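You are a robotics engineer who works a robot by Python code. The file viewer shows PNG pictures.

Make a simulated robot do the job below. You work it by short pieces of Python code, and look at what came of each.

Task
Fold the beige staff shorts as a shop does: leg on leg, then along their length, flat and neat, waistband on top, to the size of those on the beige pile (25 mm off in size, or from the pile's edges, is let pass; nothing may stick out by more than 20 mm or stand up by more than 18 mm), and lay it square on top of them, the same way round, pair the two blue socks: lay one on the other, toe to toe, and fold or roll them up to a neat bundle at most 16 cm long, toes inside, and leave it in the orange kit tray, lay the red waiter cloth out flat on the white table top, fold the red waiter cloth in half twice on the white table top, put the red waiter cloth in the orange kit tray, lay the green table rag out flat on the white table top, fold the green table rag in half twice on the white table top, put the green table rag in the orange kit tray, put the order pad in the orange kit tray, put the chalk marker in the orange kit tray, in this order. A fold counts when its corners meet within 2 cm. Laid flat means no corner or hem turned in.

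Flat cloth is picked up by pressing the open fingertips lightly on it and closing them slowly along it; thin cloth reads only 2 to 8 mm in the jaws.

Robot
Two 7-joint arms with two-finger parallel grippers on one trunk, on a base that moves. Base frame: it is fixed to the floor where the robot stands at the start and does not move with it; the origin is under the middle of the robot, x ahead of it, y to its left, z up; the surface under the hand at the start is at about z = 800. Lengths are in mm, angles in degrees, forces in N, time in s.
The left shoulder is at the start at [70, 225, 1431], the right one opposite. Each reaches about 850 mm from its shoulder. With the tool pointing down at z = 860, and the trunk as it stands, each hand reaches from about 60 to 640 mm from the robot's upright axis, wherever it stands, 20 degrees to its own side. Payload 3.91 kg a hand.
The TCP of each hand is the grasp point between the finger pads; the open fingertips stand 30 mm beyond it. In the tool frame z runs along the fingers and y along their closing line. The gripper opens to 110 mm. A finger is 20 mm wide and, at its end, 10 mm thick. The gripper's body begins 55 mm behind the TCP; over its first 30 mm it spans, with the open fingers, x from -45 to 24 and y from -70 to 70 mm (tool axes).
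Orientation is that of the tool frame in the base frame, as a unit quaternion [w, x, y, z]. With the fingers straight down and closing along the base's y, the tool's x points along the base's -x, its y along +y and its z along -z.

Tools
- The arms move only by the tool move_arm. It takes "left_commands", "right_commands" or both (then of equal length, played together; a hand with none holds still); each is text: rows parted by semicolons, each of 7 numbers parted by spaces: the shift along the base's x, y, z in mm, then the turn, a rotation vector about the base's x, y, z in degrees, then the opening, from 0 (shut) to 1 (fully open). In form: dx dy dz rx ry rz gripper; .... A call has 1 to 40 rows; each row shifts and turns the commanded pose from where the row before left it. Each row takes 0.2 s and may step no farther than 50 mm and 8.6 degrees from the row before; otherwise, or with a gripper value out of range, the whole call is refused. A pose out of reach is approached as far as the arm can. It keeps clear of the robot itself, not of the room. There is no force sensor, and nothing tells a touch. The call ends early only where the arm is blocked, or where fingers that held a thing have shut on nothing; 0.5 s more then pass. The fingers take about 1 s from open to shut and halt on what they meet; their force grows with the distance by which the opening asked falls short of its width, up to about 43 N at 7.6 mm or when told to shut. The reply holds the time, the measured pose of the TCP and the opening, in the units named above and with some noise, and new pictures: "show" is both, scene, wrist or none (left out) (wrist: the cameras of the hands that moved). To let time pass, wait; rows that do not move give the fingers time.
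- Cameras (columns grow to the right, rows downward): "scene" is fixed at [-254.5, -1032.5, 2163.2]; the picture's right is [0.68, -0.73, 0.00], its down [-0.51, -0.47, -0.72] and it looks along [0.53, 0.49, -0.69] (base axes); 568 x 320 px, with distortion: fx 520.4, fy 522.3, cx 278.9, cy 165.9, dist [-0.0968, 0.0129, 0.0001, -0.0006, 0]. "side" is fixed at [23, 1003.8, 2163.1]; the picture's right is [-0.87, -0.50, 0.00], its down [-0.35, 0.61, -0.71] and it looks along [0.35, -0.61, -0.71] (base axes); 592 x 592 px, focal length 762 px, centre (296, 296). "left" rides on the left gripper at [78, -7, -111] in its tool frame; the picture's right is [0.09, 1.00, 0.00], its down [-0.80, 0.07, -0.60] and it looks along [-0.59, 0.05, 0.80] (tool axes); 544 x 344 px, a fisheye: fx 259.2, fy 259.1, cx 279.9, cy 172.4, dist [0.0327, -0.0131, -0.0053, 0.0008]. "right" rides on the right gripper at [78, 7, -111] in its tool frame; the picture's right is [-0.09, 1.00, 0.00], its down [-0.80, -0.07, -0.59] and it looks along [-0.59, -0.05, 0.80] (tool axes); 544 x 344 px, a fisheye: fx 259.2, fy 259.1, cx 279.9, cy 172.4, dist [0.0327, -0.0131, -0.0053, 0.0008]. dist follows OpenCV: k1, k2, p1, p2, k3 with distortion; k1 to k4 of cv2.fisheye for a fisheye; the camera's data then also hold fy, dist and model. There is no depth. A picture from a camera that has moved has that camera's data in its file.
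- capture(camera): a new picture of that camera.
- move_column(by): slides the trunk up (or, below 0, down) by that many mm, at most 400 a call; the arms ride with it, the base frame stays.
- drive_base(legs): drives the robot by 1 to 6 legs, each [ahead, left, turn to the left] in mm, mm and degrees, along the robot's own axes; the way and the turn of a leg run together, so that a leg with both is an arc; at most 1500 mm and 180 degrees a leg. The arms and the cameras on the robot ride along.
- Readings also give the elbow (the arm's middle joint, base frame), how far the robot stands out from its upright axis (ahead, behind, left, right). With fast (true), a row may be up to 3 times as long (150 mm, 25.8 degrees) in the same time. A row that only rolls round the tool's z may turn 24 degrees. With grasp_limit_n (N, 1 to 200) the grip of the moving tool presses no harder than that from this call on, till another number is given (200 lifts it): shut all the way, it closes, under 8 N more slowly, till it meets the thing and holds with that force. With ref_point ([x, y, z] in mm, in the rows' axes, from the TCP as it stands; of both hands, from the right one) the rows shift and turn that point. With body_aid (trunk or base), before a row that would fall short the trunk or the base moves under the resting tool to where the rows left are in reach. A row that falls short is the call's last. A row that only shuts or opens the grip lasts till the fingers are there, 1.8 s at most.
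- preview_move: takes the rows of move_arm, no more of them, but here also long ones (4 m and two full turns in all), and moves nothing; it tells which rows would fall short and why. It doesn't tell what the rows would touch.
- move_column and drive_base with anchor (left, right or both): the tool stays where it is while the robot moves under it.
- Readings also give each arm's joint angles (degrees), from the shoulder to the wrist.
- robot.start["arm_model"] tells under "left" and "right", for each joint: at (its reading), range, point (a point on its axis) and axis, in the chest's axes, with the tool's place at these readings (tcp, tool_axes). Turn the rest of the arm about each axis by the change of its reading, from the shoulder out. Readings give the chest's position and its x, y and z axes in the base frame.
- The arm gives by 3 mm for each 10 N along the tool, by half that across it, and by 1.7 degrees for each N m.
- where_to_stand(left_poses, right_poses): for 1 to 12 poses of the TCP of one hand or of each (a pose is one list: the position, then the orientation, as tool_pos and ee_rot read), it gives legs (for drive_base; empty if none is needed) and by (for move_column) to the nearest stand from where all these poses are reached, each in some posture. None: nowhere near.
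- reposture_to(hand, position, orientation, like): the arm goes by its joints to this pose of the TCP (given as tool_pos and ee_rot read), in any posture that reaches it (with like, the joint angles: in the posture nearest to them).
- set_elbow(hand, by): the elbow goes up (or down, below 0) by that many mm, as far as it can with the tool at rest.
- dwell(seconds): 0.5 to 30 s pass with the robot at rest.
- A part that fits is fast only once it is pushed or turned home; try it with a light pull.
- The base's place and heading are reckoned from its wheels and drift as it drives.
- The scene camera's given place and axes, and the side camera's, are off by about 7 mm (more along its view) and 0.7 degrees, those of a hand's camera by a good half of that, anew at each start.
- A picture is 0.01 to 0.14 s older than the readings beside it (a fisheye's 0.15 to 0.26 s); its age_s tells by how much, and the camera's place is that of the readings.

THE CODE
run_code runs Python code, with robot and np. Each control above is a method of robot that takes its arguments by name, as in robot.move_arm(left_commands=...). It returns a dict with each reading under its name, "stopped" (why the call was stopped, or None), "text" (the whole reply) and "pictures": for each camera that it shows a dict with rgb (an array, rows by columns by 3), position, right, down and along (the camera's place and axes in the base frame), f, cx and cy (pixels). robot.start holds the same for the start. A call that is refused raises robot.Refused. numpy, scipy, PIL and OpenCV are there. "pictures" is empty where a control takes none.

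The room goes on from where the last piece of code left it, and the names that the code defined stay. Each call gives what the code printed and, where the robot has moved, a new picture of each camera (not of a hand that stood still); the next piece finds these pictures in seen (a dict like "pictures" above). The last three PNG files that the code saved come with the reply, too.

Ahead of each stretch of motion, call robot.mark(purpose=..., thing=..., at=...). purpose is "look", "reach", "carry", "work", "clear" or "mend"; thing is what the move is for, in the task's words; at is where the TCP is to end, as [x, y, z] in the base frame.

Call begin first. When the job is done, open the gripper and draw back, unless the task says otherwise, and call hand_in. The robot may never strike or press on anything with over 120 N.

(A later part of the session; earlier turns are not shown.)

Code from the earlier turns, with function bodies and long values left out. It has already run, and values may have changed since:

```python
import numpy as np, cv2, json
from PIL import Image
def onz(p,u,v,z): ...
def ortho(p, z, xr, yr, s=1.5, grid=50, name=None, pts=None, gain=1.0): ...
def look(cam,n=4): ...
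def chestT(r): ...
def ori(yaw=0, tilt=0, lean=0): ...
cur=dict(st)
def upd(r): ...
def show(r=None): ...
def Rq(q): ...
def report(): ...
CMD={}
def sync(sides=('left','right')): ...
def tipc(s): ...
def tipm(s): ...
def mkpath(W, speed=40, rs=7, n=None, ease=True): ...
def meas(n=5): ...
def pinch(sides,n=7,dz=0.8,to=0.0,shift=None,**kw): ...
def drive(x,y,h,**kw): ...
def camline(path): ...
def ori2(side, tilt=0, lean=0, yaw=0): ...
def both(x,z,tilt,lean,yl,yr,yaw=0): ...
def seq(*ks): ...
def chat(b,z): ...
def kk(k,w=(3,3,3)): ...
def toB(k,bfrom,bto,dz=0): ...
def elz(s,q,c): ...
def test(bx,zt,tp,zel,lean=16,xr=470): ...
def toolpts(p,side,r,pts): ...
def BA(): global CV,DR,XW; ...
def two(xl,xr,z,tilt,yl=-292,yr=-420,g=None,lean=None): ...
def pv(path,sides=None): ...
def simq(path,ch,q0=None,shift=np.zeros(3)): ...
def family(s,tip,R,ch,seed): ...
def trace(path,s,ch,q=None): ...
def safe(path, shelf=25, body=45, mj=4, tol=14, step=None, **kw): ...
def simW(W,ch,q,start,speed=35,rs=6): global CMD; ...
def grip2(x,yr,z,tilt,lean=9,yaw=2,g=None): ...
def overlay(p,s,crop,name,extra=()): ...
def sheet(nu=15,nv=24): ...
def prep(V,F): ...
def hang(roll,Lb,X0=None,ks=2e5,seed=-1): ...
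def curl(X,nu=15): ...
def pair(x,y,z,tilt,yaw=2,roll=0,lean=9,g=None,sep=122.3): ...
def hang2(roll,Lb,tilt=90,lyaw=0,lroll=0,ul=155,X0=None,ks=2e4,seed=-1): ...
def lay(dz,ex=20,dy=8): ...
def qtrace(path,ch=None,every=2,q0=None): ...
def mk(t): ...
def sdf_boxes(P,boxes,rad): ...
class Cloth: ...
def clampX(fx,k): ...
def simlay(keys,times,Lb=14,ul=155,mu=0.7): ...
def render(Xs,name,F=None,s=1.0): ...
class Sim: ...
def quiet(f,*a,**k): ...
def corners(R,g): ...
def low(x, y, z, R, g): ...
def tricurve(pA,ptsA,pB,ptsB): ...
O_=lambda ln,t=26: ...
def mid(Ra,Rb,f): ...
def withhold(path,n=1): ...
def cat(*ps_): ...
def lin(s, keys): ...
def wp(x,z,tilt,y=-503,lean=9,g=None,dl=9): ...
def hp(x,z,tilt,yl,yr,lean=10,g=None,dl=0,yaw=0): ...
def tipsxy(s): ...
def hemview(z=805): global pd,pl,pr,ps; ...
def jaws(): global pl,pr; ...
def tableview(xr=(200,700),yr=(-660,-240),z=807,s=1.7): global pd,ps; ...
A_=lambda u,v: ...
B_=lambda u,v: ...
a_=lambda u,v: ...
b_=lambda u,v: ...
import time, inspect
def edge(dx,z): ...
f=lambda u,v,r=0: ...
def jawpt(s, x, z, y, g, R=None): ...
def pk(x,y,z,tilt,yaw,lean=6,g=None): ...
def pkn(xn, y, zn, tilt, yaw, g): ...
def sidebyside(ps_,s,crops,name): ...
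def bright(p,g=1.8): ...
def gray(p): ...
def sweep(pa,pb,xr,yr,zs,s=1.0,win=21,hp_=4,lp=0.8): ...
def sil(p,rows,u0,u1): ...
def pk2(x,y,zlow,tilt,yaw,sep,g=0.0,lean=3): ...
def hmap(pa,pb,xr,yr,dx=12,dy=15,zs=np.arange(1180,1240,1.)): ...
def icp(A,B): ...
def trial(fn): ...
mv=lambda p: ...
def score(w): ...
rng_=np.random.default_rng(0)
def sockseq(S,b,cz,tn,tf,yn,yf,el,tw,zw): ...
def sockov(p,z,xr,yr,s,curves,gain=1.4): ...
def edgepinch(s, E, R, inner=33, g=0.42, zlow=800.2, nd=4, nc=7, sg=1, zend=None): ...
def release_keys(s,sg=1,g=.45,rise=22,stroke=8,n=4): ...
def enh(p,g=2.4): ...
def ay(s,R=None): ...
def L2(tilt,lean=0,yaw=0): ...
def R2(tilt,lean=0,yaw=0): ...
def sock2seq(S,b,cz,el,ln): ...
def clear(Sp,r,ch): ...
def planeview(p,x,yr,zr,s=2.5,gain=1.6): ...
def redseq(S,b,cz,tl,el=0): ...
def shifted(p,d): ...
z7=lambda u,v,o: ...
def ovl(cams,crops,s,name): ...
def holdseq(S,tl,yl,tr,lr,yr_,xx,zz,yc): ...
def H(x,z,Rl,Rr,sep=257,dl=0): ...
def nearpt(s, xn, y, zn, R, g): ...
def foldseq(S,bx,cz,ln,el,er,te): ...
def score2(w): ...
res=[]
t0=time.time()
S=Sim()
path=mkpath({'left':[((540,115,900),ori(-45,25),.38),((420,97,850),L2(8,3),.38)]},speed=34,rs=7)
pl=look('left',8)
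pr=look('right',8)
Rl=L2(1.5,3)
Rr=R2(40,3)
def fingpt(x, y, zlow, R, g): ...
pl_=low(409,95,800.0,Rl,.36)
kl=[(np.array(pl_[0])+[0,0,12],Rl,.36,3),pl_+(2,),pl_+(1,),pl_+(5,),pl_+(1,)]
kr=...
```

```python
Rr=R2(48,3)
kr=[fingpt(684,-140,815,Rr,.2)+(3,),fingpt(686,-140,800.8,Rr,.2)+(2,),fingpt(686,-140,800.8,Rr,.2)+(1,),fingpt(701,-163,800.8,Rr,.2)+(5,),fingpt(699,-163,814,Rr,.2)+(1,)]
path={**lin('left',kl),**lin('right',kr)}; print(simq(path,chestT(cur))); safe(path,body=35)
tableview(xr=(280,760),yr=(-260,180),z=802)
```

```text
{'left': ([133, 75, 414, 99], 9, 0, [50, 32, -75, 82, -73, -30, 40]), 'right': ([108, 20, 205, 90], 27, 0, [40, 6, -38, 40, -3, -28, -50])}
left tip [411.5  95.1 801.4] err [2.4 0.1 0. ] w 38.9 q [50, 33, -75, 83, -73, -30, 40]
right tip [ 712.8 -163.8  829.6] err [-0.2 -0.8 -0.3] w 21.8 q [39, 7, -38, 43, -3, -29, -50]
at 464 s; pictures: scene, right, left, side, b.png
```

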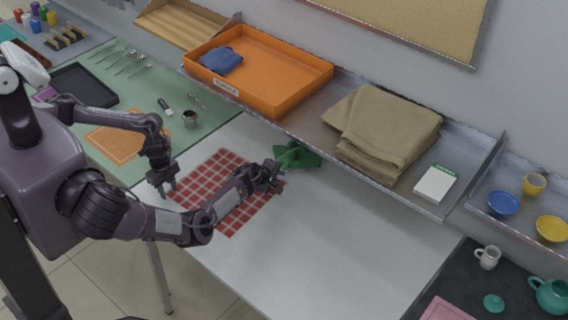

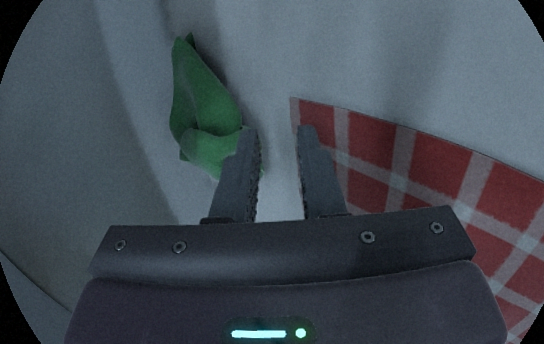

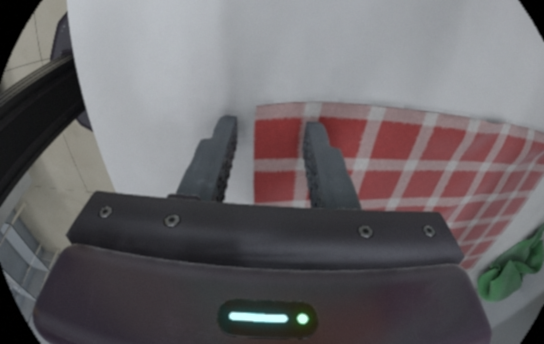

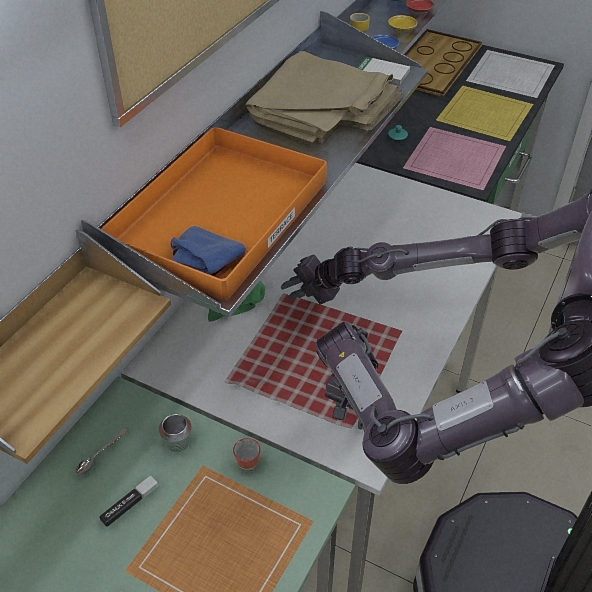

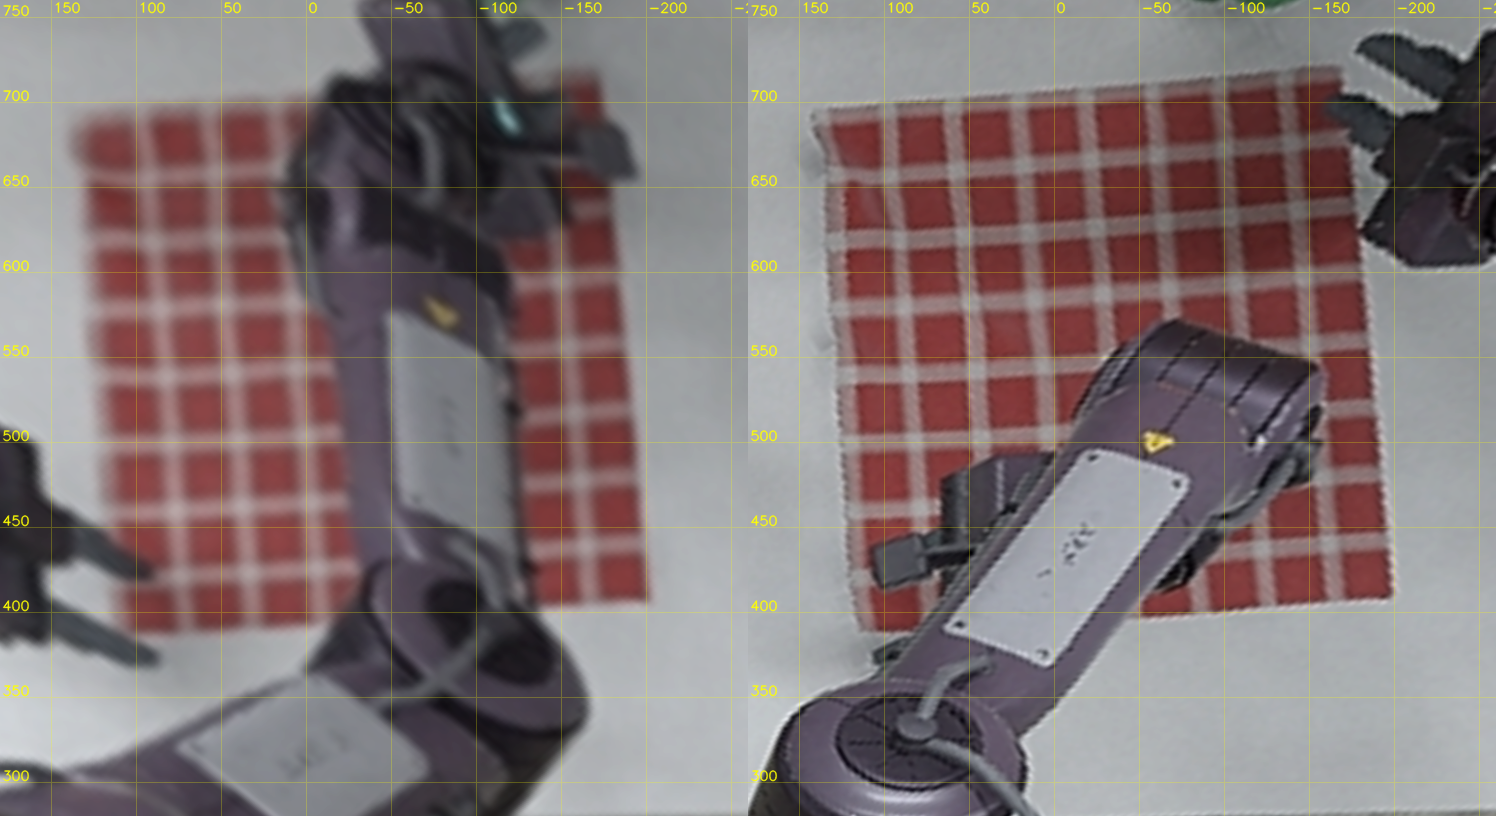

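```python
robot.mark(purpose='reach',thing='red waiter cloth',at=[425,-190,833])
Rl=L2(3,3,4); Rr=R2(3,3,4)
path=mkpath({'left':[((409,95,835),L2(3,3,2),.36),((409,94,845),L2(5,3,4),.36)],'right':[((610,-175,895),R2(30,4),.3),((432,-189,850),R2(9,3,4),.36)]},speed=32,rs=6); print(simq(path,chestT(cur))); safe(path,body=33)
upd(robot.dwell(seconds=1.0))
pl=look('left',8); pr=look('right',8); tableview(xr=(280,760),yr=(-260,180),z=802)
Image.fromarray(np.hstack([ortho(pl,802,(330,560),(-60,170),3,25,gain=1.3),ortho(pr,802,(330,560),(-260,-30),3,25,gain=1.5)])).save('a.png')
```

```text
{'left': ([134, 81, 414, 99], 6, 0, [52, 36, -72, 92, -78, -33, 50]), 'right': ([64, 51, 215, 32], 16, 0, [6, -7, 7, 95, -58, -93, -43])}
{'left': ([134, 81, 414, 99], 6, 0, [52, 36, -72, 92, -78, -33, 50]), 'right': ([64, 51, 215, 32], 16, 0, [6, -7, 7, 95, -58, -93, -43])}
Traceback (most recent call last):
  File "code245", line 3, in <module>
    path=mkpath({'left':[((409,95,835),L2(3,3,2),.36),((409,94,845),L2(5,3,4),.36)],'right':[((610,-175,895),R2(30,4),.3),((432,-189,850),R2(9,3,4),.36)]},speed=32,rs=6); print(simq(path,chestT(cur))); safe(path,body=33)
                                                                                                                                                                                                          ~~~~^^^^^^^^^^^^^^
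  File "code59", line 6, in safe
    if bad: print(o); raise RuntimeError('margins')
                      ^^^^^^^^^^^^^^^^^^^^^^^^^^^^^
RuntimeError: margins
at 464 s; pictures: none, as the robot has not moved
```

```python
for ln,yw in((0,4),(-2,4),(0,2)):
    path=mkpath({'left':[((409,95,835),L2(3,3,2),.36),((409,94,845),L2(5,3,4),.36)],'right':[((610,-178,895),R2(30,ln),.3),((432,-189,850),R2(9,ln,yw),.36)]},speed=32,rs=6); print(ln,yw,simq(path,chestT(cur)))
path=mkpath({'left':[((409,95,835),L2(3,3,2),.36),((409,94,845),L2(5,3,4),.36)],'right':[((610,-178,895),R2(30,0),.3),((432,-189,850),R2(9,0,3),.36)]},speed=32,rs=6); safe(path,body=33)
upd(robot.dwell(seconds=1.0))
pl=look('left',8); pr=look('right',8); tableview(xr=(280,760),yr=(-260,180),z=802)
Image.fromarray(np.hstack([ortho(pl,802,(330,560),(-60,170),3,25,gain=1.3),ortho(pr,802,(330,560),(-260,-30),3,25,gain=1.5)])).save('a.png')
```

```text
0 4 {'left': ([134, 81, 414, 99], 6, 0, [52, 36, -72, 92, -78, -33, 50]), 'right': ([64, 51, 215, 44], 20, 0, [4, -3, 0, 97, -46, -93, -48])}
-2 4 {'left': ([134, 81, 414, 99], 6, 0, [52, 36, -72, 92, -78, -33, 50]), 'right': ([64, 51, 215, 52], 21, 0, [4, 0, -4, 97, -40, -93, -50])}
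0 2 {'left': ([134, 81, 414, 99], 6, 0, [52, 36, -72, 92, -78, -33, 50]), 'right': ([64, 51, 215, 45], 20, 0, [4, -2, -1, 97, -45, -93, -47])}
left tip [410.9  93.9 844.4] err [ 1.8  0.  -0.6] w 38.9 q [56, 37, -78, 93, -75, -30, 52]
right tip [ 431.8 -188.8  850.4] err [-0.1  0.1  0.4] w 38.9 q [3, -3, -1, 98, -45, -93, -48]
at 469 s; pictures: scene, right, left, side, b.png, a.png
```

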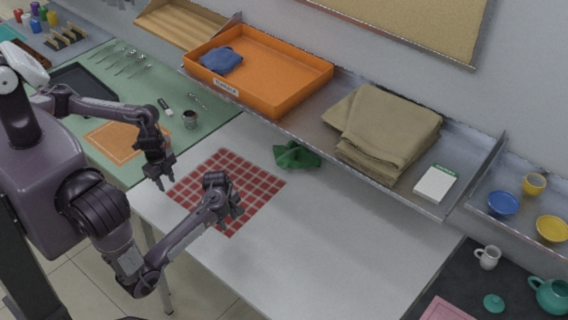

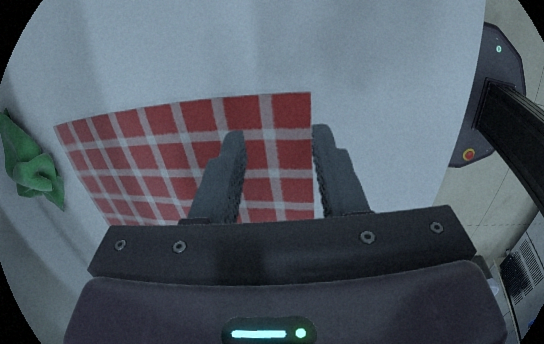

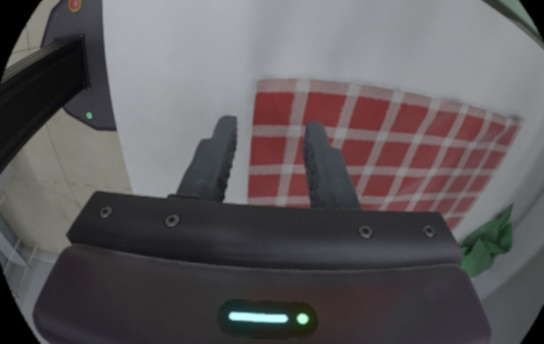

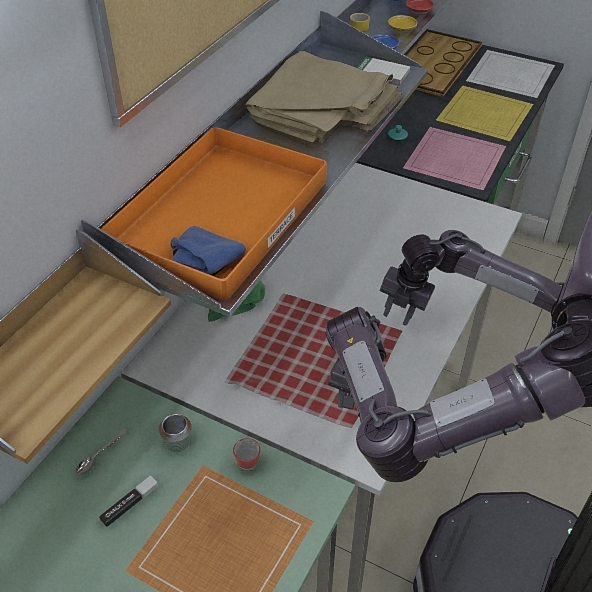

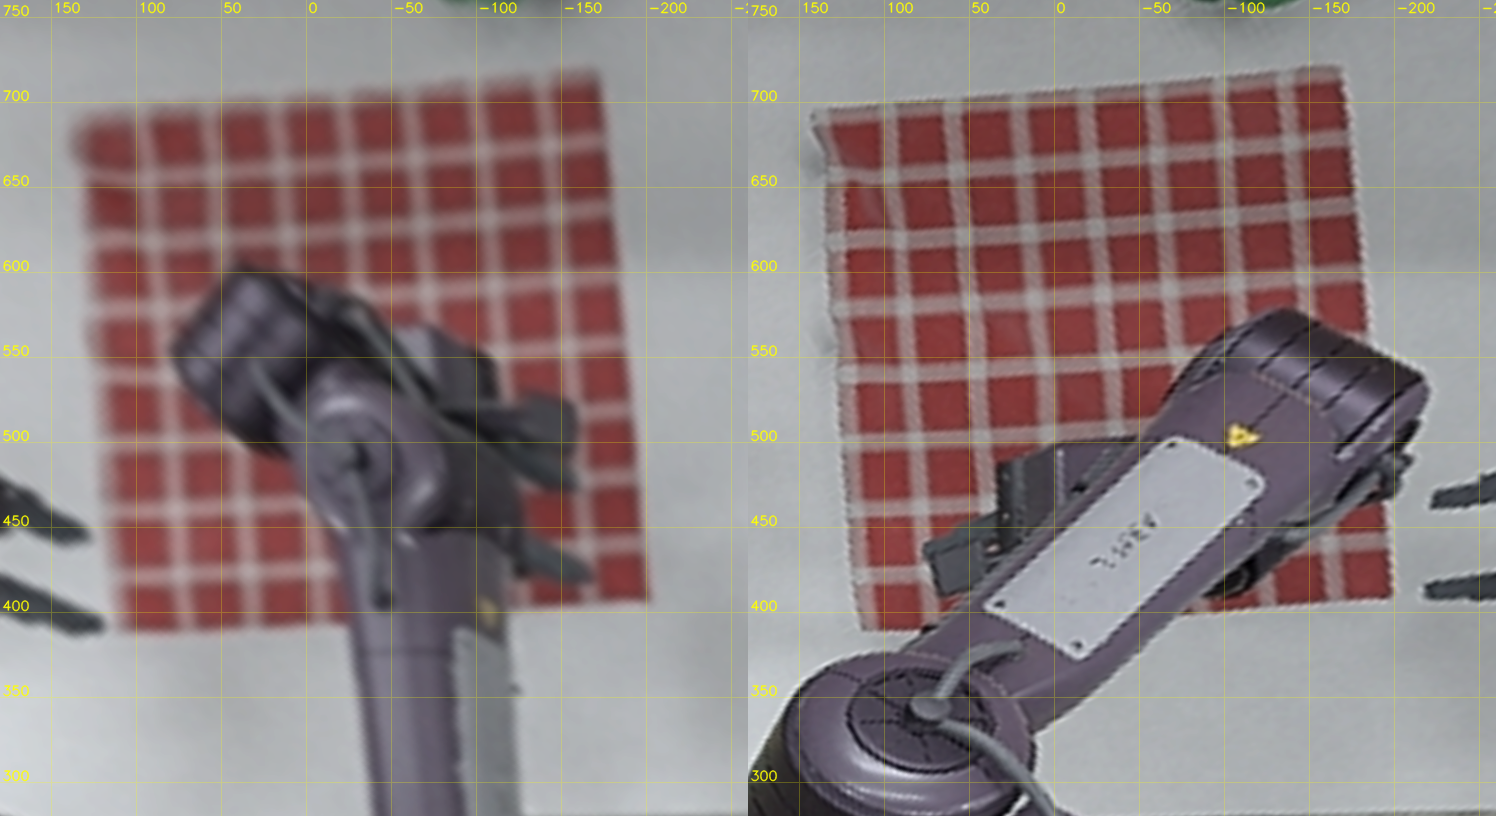

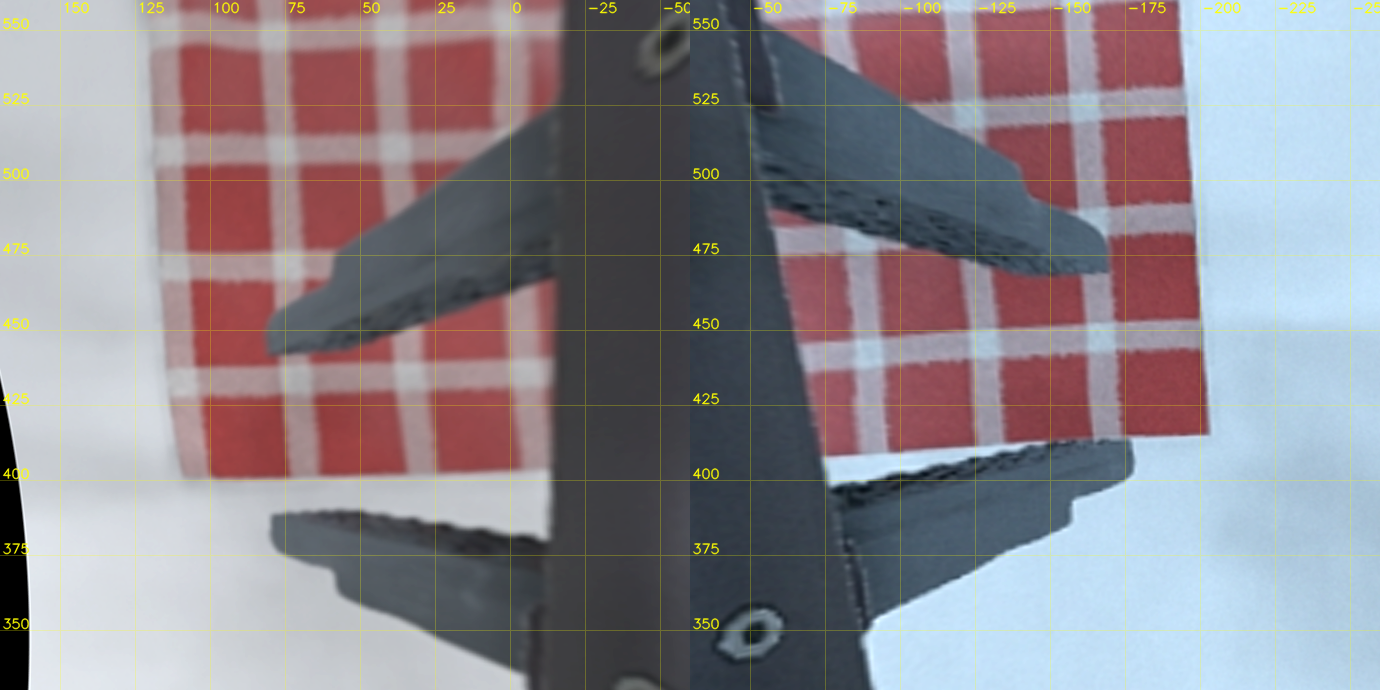

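```python
import time, inspect
report()
```

```text
left shelf,table,wall,body [147, 99, 422, 99] elbow [233.0, 353.0, 1180.0]
right shelf,table,wall,body [172, 99, 410, 45] elbow [58.0, -246.0, 1020.0]
arms 188
at 469 s; pictures: none, as the robot has not moved
```

```python
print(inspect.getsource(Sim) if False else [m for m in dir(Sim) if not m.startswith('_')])
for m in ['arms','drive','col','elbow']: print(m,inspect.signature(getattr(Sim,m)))
tableview((330,950),(-300,230),802,1.4)
pl=look('left'); pr=look('right')
sidebyside([pl,pr],1.6,None,'a.png') if False else Image.fromarray(np.hstack([cv2.resize(p['rgb'],None,fx=1.6,fy=1.6,interpolation=cv2.INTER_CUBIC) for p in (pl,pr)])).save('a.png')
Image.fromarray(np.hstack([ortho(p,802,(350,800),(-260,200),1.7,50) for p in (pl,pr)])).save('c.png')
```

```text
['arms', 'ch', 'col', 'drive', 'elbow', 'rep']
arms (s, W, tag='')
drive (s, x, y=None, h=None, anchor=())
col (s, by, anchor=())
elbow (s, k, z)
at 469 s; pictures: b.png, a.png, c.png
```

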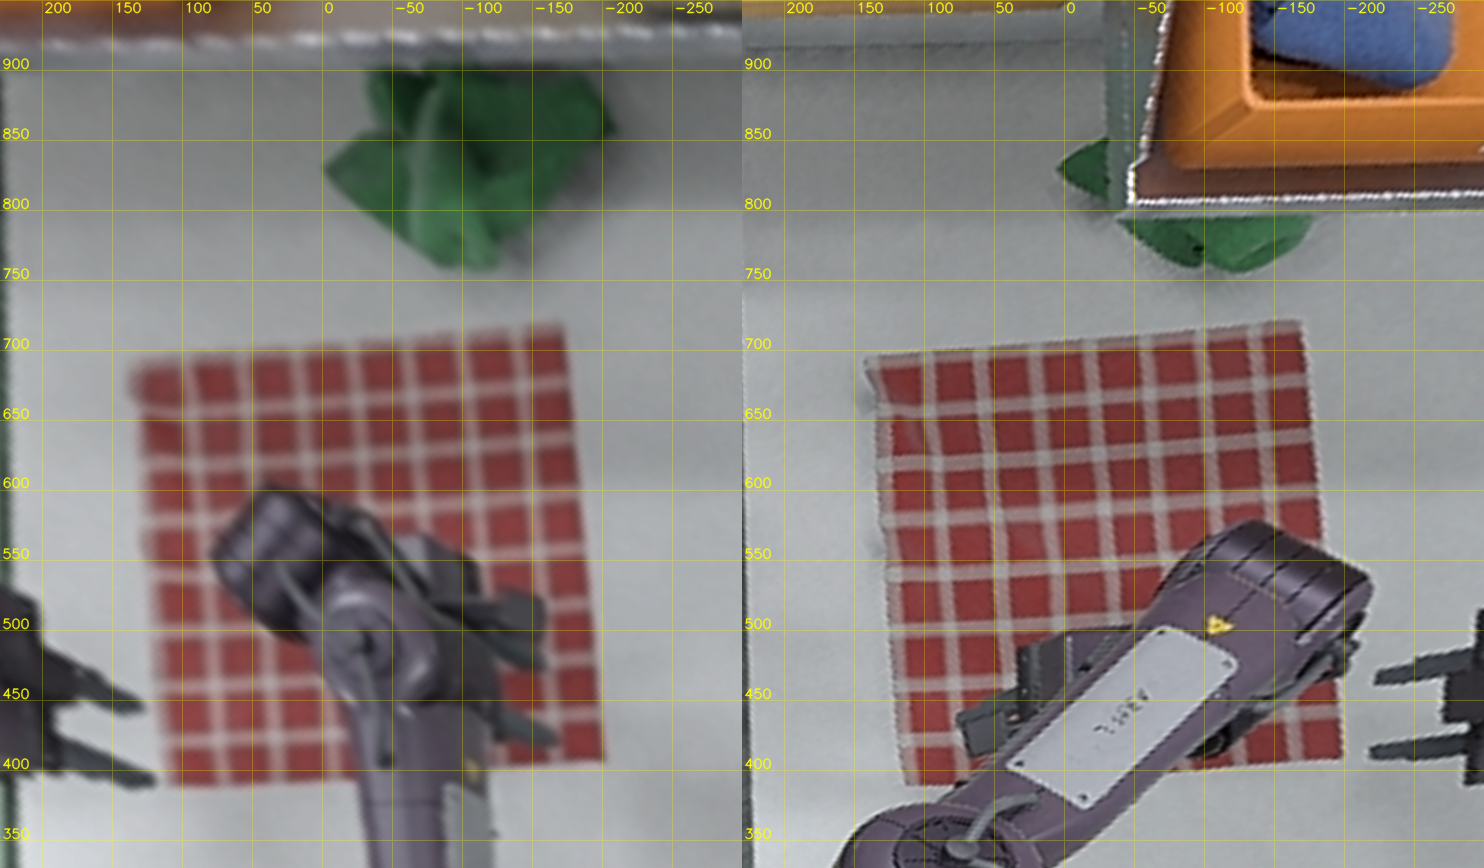

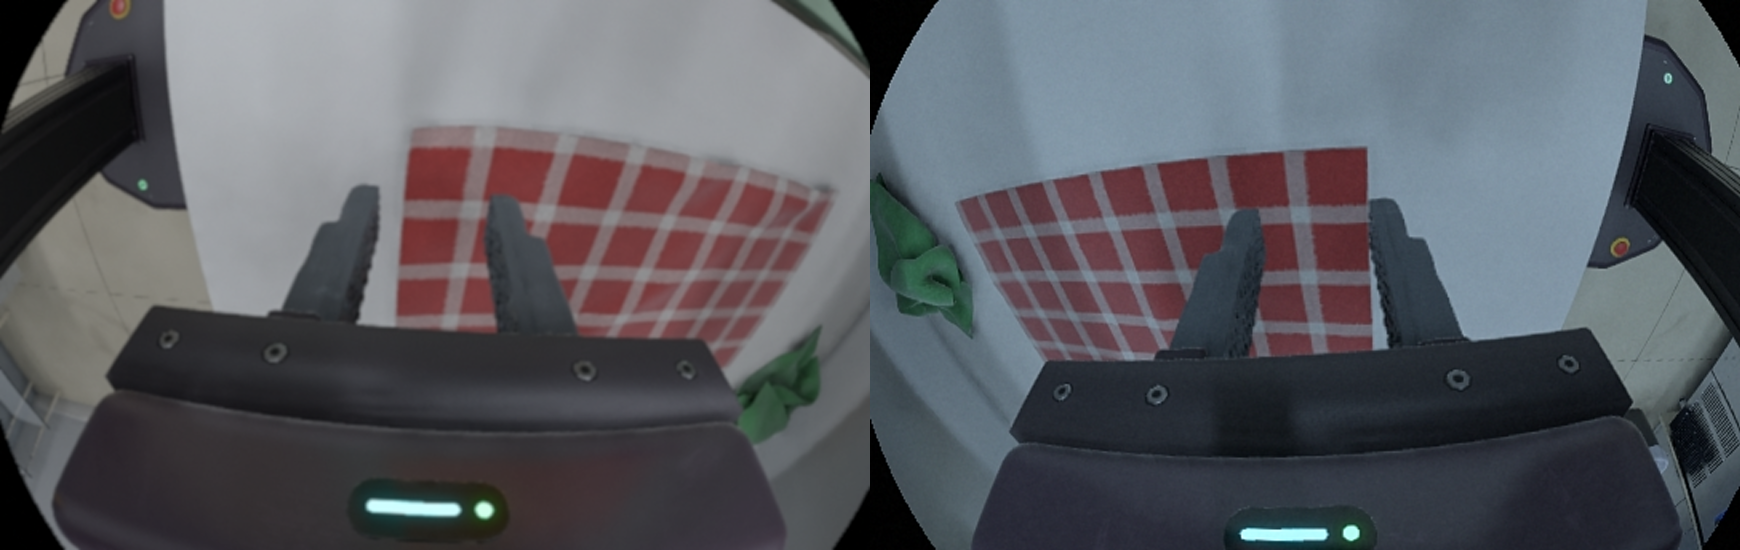

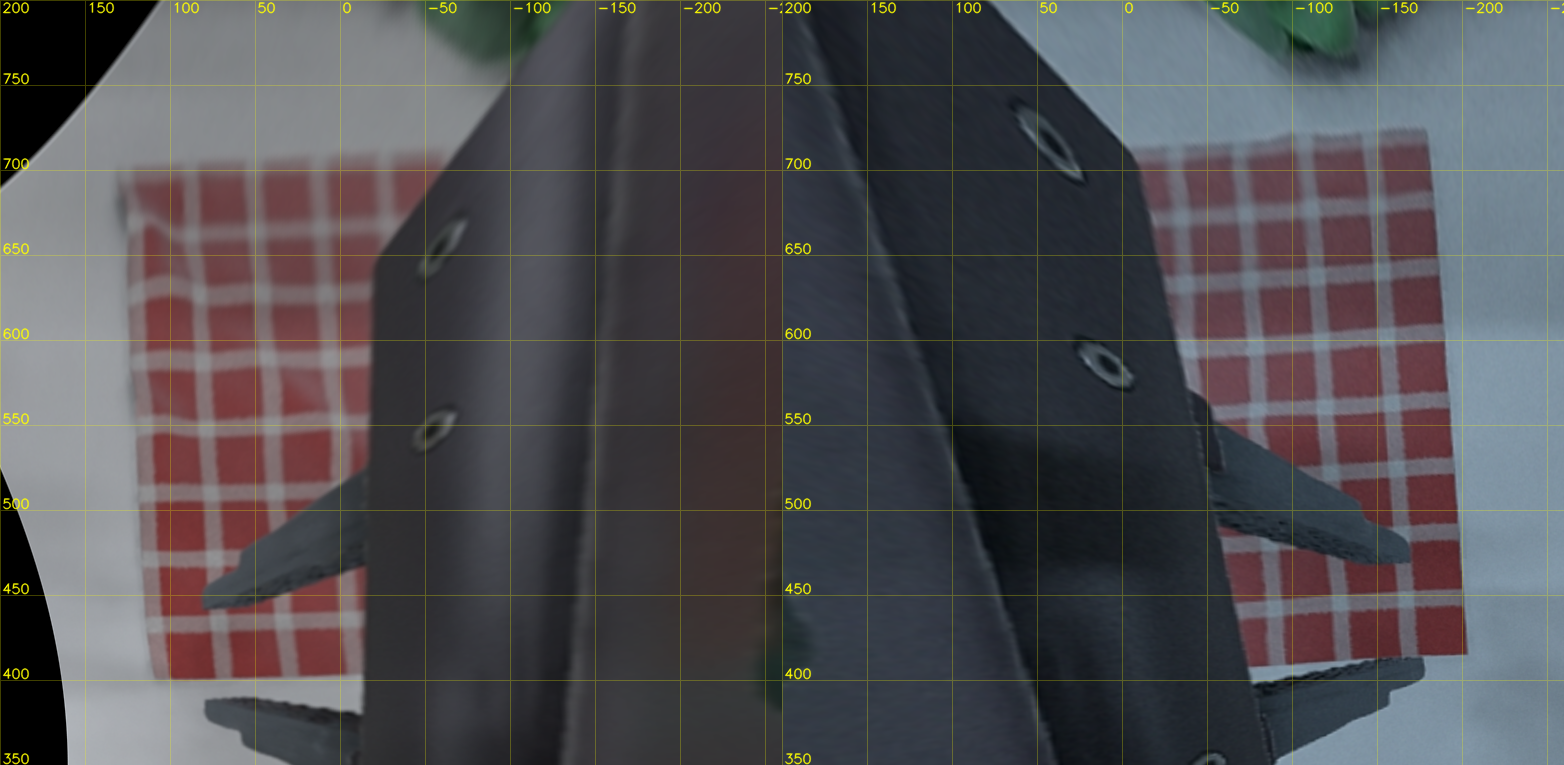

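```python
RL=L2(2.5,2,3); RR=R2(2.5,0,3)
kl=edgepinch('left',(400,95),RL,inner=25,g=.36,zlow=800.1,nd=3,nc=7,sg=-1)
kr=edgepinch('right',(414,-189),RR,inner=25,g=.36,zlow=800.1,nd=3,nc=7,sg=1)
for k in kl+kr: print(np.round(k[0],1),k[2],k[3])
path={**lin('left',kl),**lin('right',kr)}
print(simq(path,chestT(cur)))
robot.mark(purpose='reach',thing='red waiter cloth, near corners',at=[424,95,832])
safe(path,body=30,mj=3)
jaws()
```

```text
[405.2  95.3 813.7] 0.36 2
[405.2  95.3 801.7] 0.36 2
[405.2  95.3 801.7] 0.36 1
[423.   96.2 802.5] 0 7
[423.   96.2 802.5] 0 2
[ 419.2 -188.7  813.4] 0.36 2
[ 419.2 -188.7  801.4] 0.36 2
[ 419.2 -188.7  801.4] 0.36 1
[ 437.  -187.8  802.1] 0 7
[ 437.  -187.8  802.1] 0 2
{'left': ([128, 74, 401, 99], 10, 0, [55, 31, -81, 80, -71, -28, 44]), 'right': ([161, 74, 388, 45], 20, 0, [9, -1, -3, 83, -42, -90, -48])}
left tip [424.4  95.5 802.4] err [ 1.5 -0.8 -0. ] w 0.4 q [55, 32, -80, 81, -71, -28, 44]
right tip [ 436.6 -188.8  802.2] err [-0.4 -1.   0.1] w 0.0 q [8, -1, -2, 85, -42, -91, -48]
at 471 s; pictures: scene, right, left, side, a.png
```

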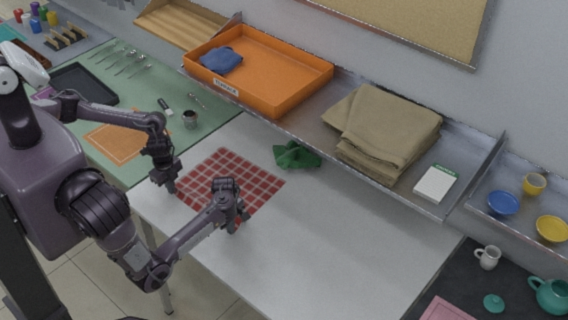

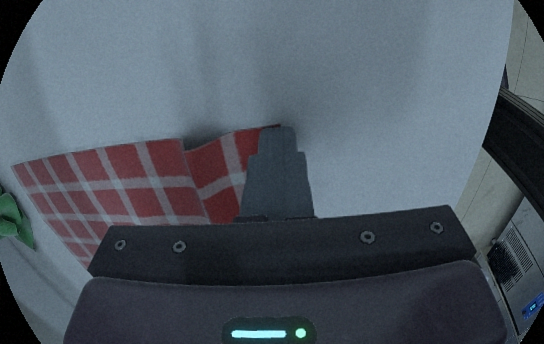

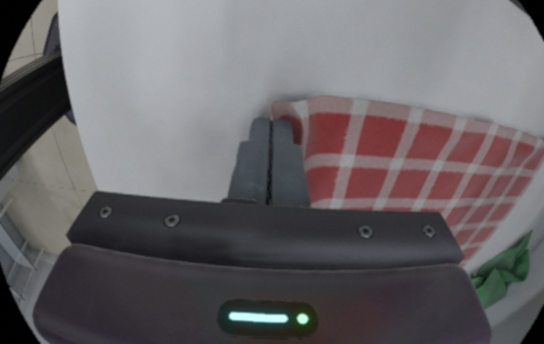

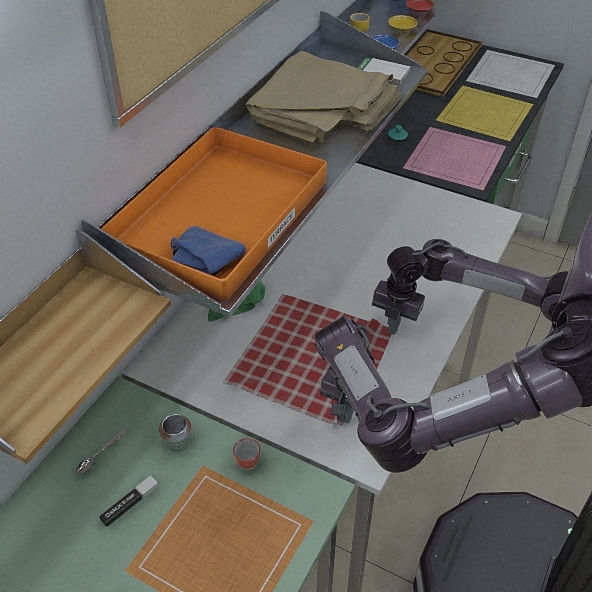

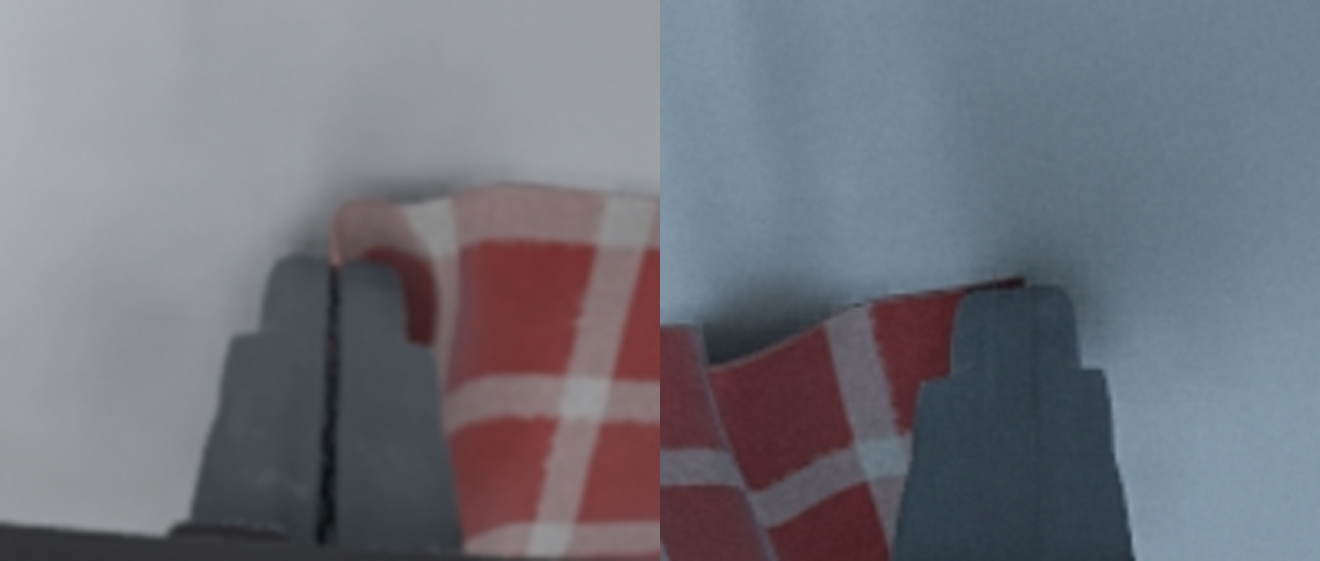

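```python
Image.fromarray(np.hstack([ortho(pl,802,(370,560),(20,170),4,25),ortho(pr,802,(370,560),(-250,-100),4,25)])).save('c.png')
tableview((330,780),(-280,200),802,1.6)
print(cur['left_grip_width'],cur['right_grip_width'])
for s in('left','right'): print(s,(tipm(s)+ (Rq(cur[s+'_ee_rot'])@ (CMD[s][1].T@corners(CMD[s][1],0).T)).T).round(1))
```

```text
0.4 0.0
left [[424.9  85.5 802.8]
 [434.8  86.  803.2]
 [423.8 105.4 802.1]
 [433.8 106.  802.5]
 [424.9  85.5 802.8]
 [414.9  84.9 802.4]
 [423.8 105.4 802.1]
 [413.9 104.9 801.7]]
right [[ 436.1 -178.8  802.2]
 [ 426.1 -179.3  801.8]
 [ 437.1 -198.8  802.2]
 [ 427.1 -199.3  801.8]
 [ 436.1 -178.8  802.2]
 [ 446.1 -178.3  802.7]
 [ 437.1 -198.8  802.2]
 [ 447.  -198.3  802.6]]
at 471 s; pictures: c.png, b.png
```

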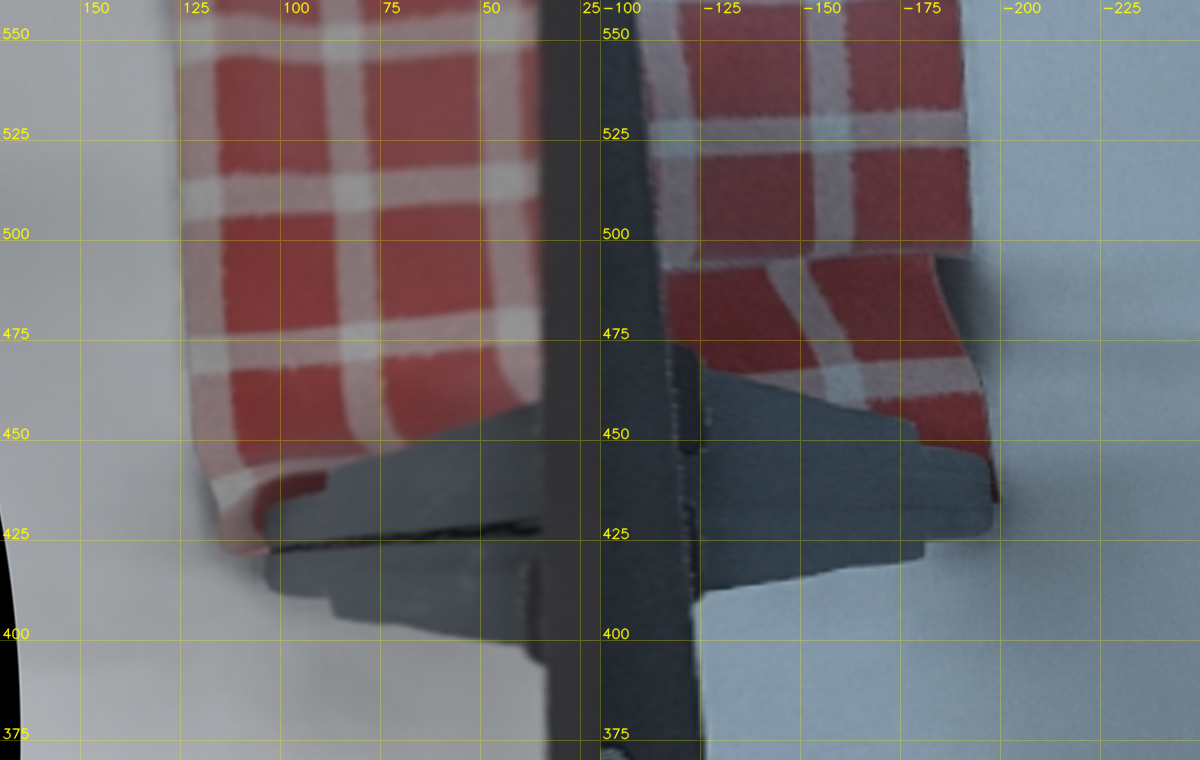

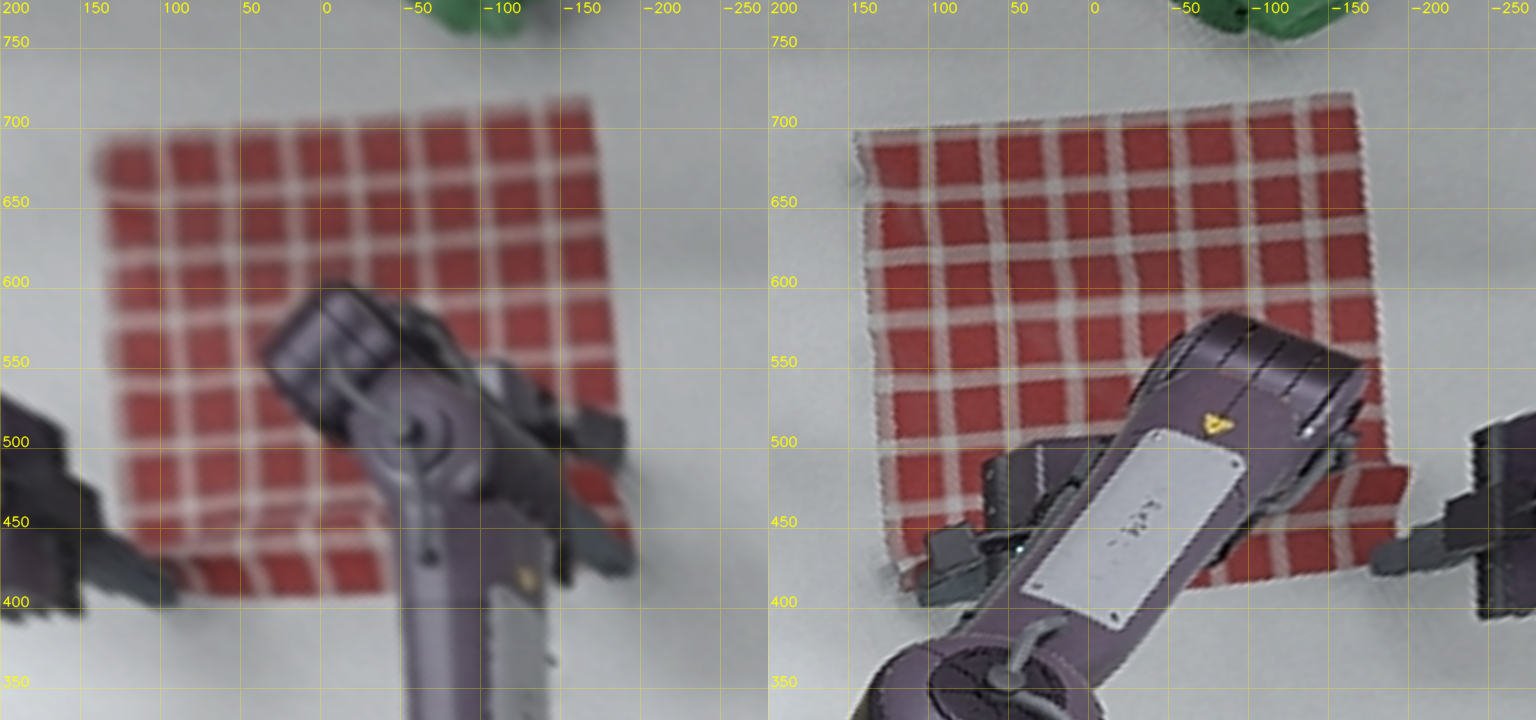

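```python
kr=edgepinch('right',(433,-187),RR,inner=23,g=.32,zlow=799.1,zend=800.5,nd=2,nc=7,sg=1)
t0=tipc('right')
kr=[(t0+[0,0,17],RR,.1,1),(np.array(kr[0][0])+[0,0,8],RR,.32,2)]+kr[1:]
for k in kr: print(np.round(k[0],1),k[2],k[3])
robot.mark(purpose='mend',thing='red waiter cloth, near right corner',at=[453,-186,831])
safe(lin('right',kr),body=30,mj=3)
jaws()
```

```text
[ 437.  -187.8  819.1] 0.1 1
[ 438.4 -186.7  820.3] 0.32 2
[ 438.4 -186.7  800.3] 0.32 2
[ 438.4 -186.7  800.3] 0.32 1
[ 454.  -185.9  800.9] 0 7
[ 454.  -185.9  800.9] 0 2
right tip [ 453.1 -186.5  801.7] err [-0.8 -0.6  0.8] w 0.4 q [12, -1, -3, 81, -42, -90, -48]
at 475 s; pictures: scene, right, side, a.png
```

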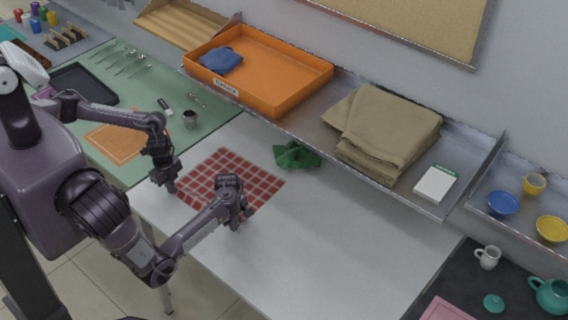

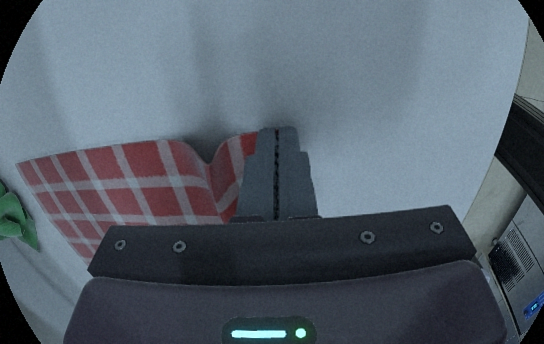

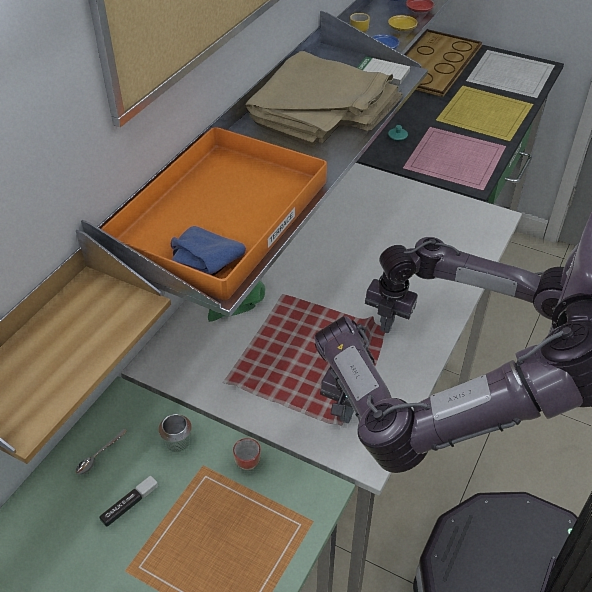

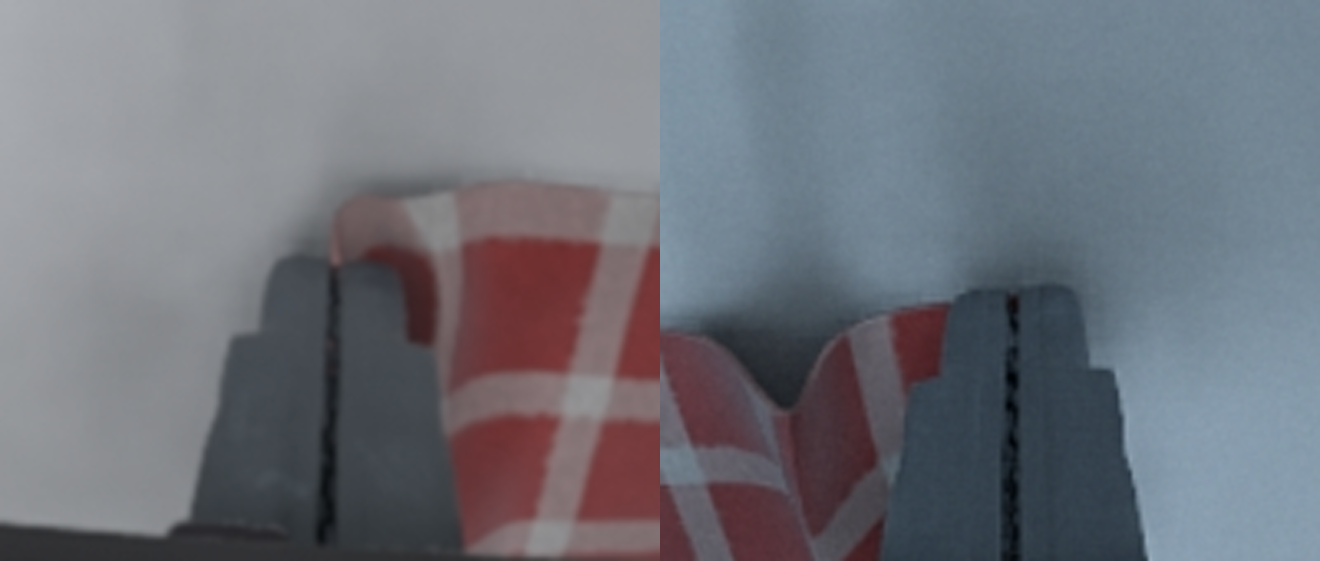

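```python
robot.mark(purpose='work',thing='red waiter cloth, first fold',at=[700,115,835])
safe(mkpath({'left':[((436,97,845),L2(6,2,3),0)],'right':[((455,-186,845),R2(6,0,3),0)]},speed=22),body=30,mj=3)
jaws()
```

```text
left tip [437.6  97.  844.7] err [ 1.6  0.  -0.3] w 0.4 q [57, 34, -78, 87, -74, -30, 48]
right tip [ 455.1 -186.8  844.9] err [ 0.1 -0.7 -0.1] w 0.4 q [10, -3, 0, 90, -44, -95, -49]
at 476 s; pictures: scene, right, left, side, a.png
```

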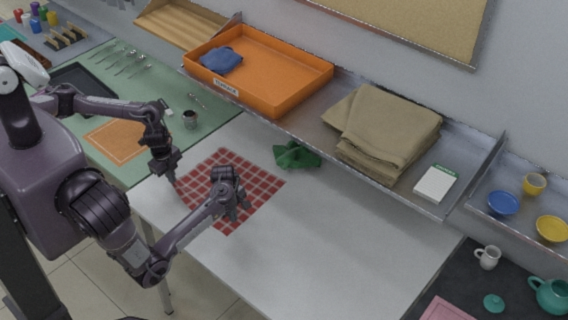

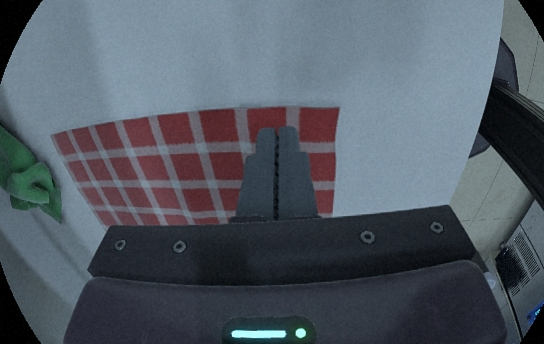

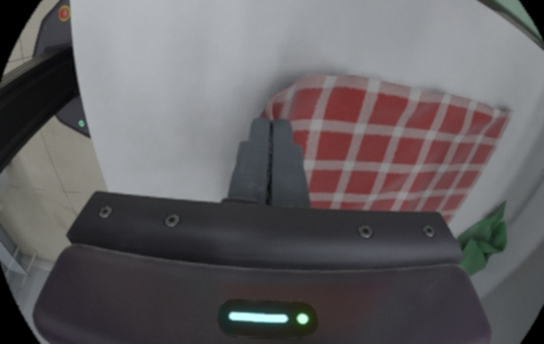

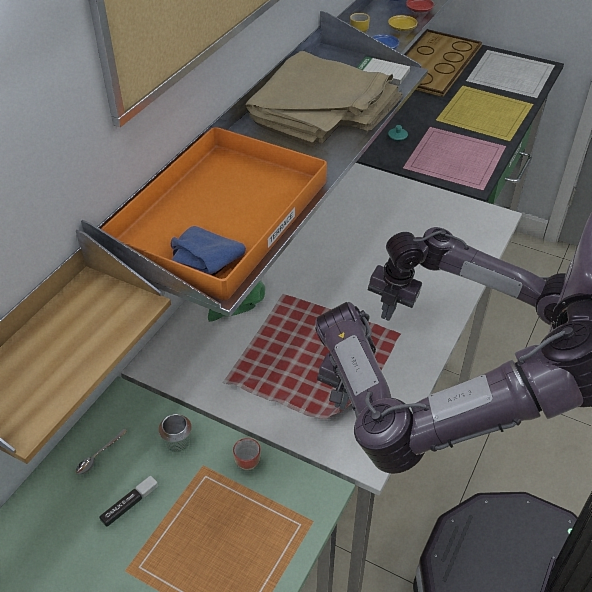

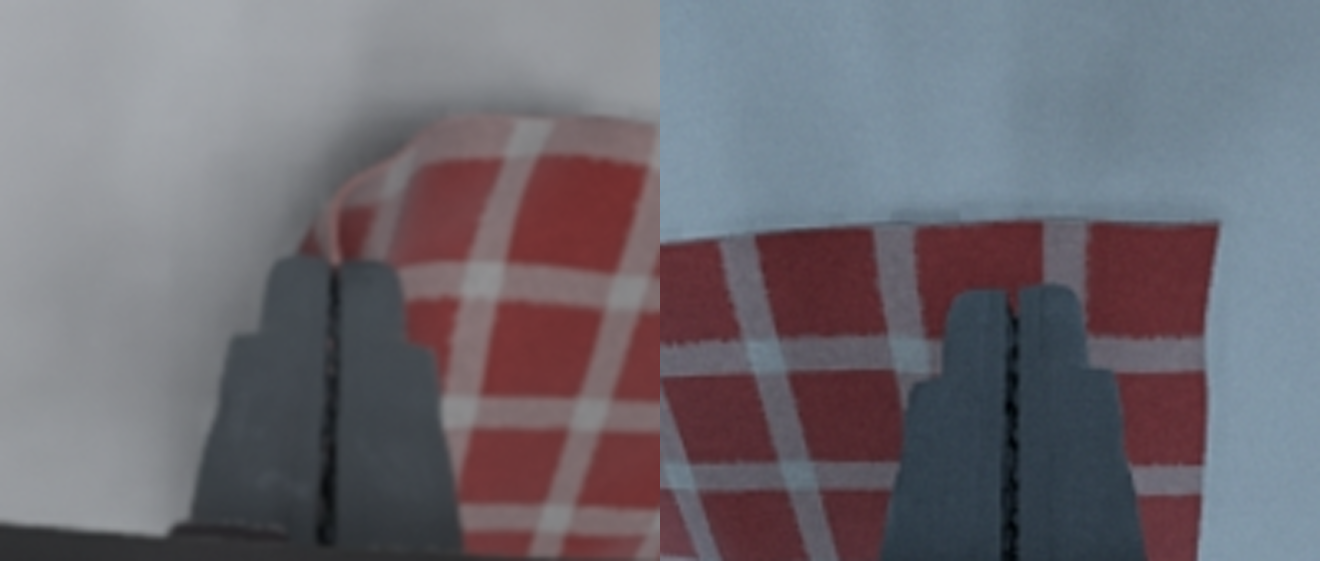

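```python
Image.fromarray(np.hstack([ortho(pl,802,(370,750),(0,200),2.2,25),ortho(pr,802,(370,750),(-260,-60),2.2,25)])).save('c.png')
print(onz(pr,339,107.5,802), Rq(cur['right_ee_rot']).round(3), CMD['right'][1].round(3))
```

```text
[ 414.79642327 -190.99382676  802.        ] [[ 0.051 -0.993  0.103]
 [-0.999 -0.051  0.004]
 [ 0.001 -0.103 -0.995]] [[ 0.052 -0.993  0.104]
 [-0.999 -0.052  0.005]
 [-0.    -0.105 -0.995]]
at 476 s; pictures: c.png
```

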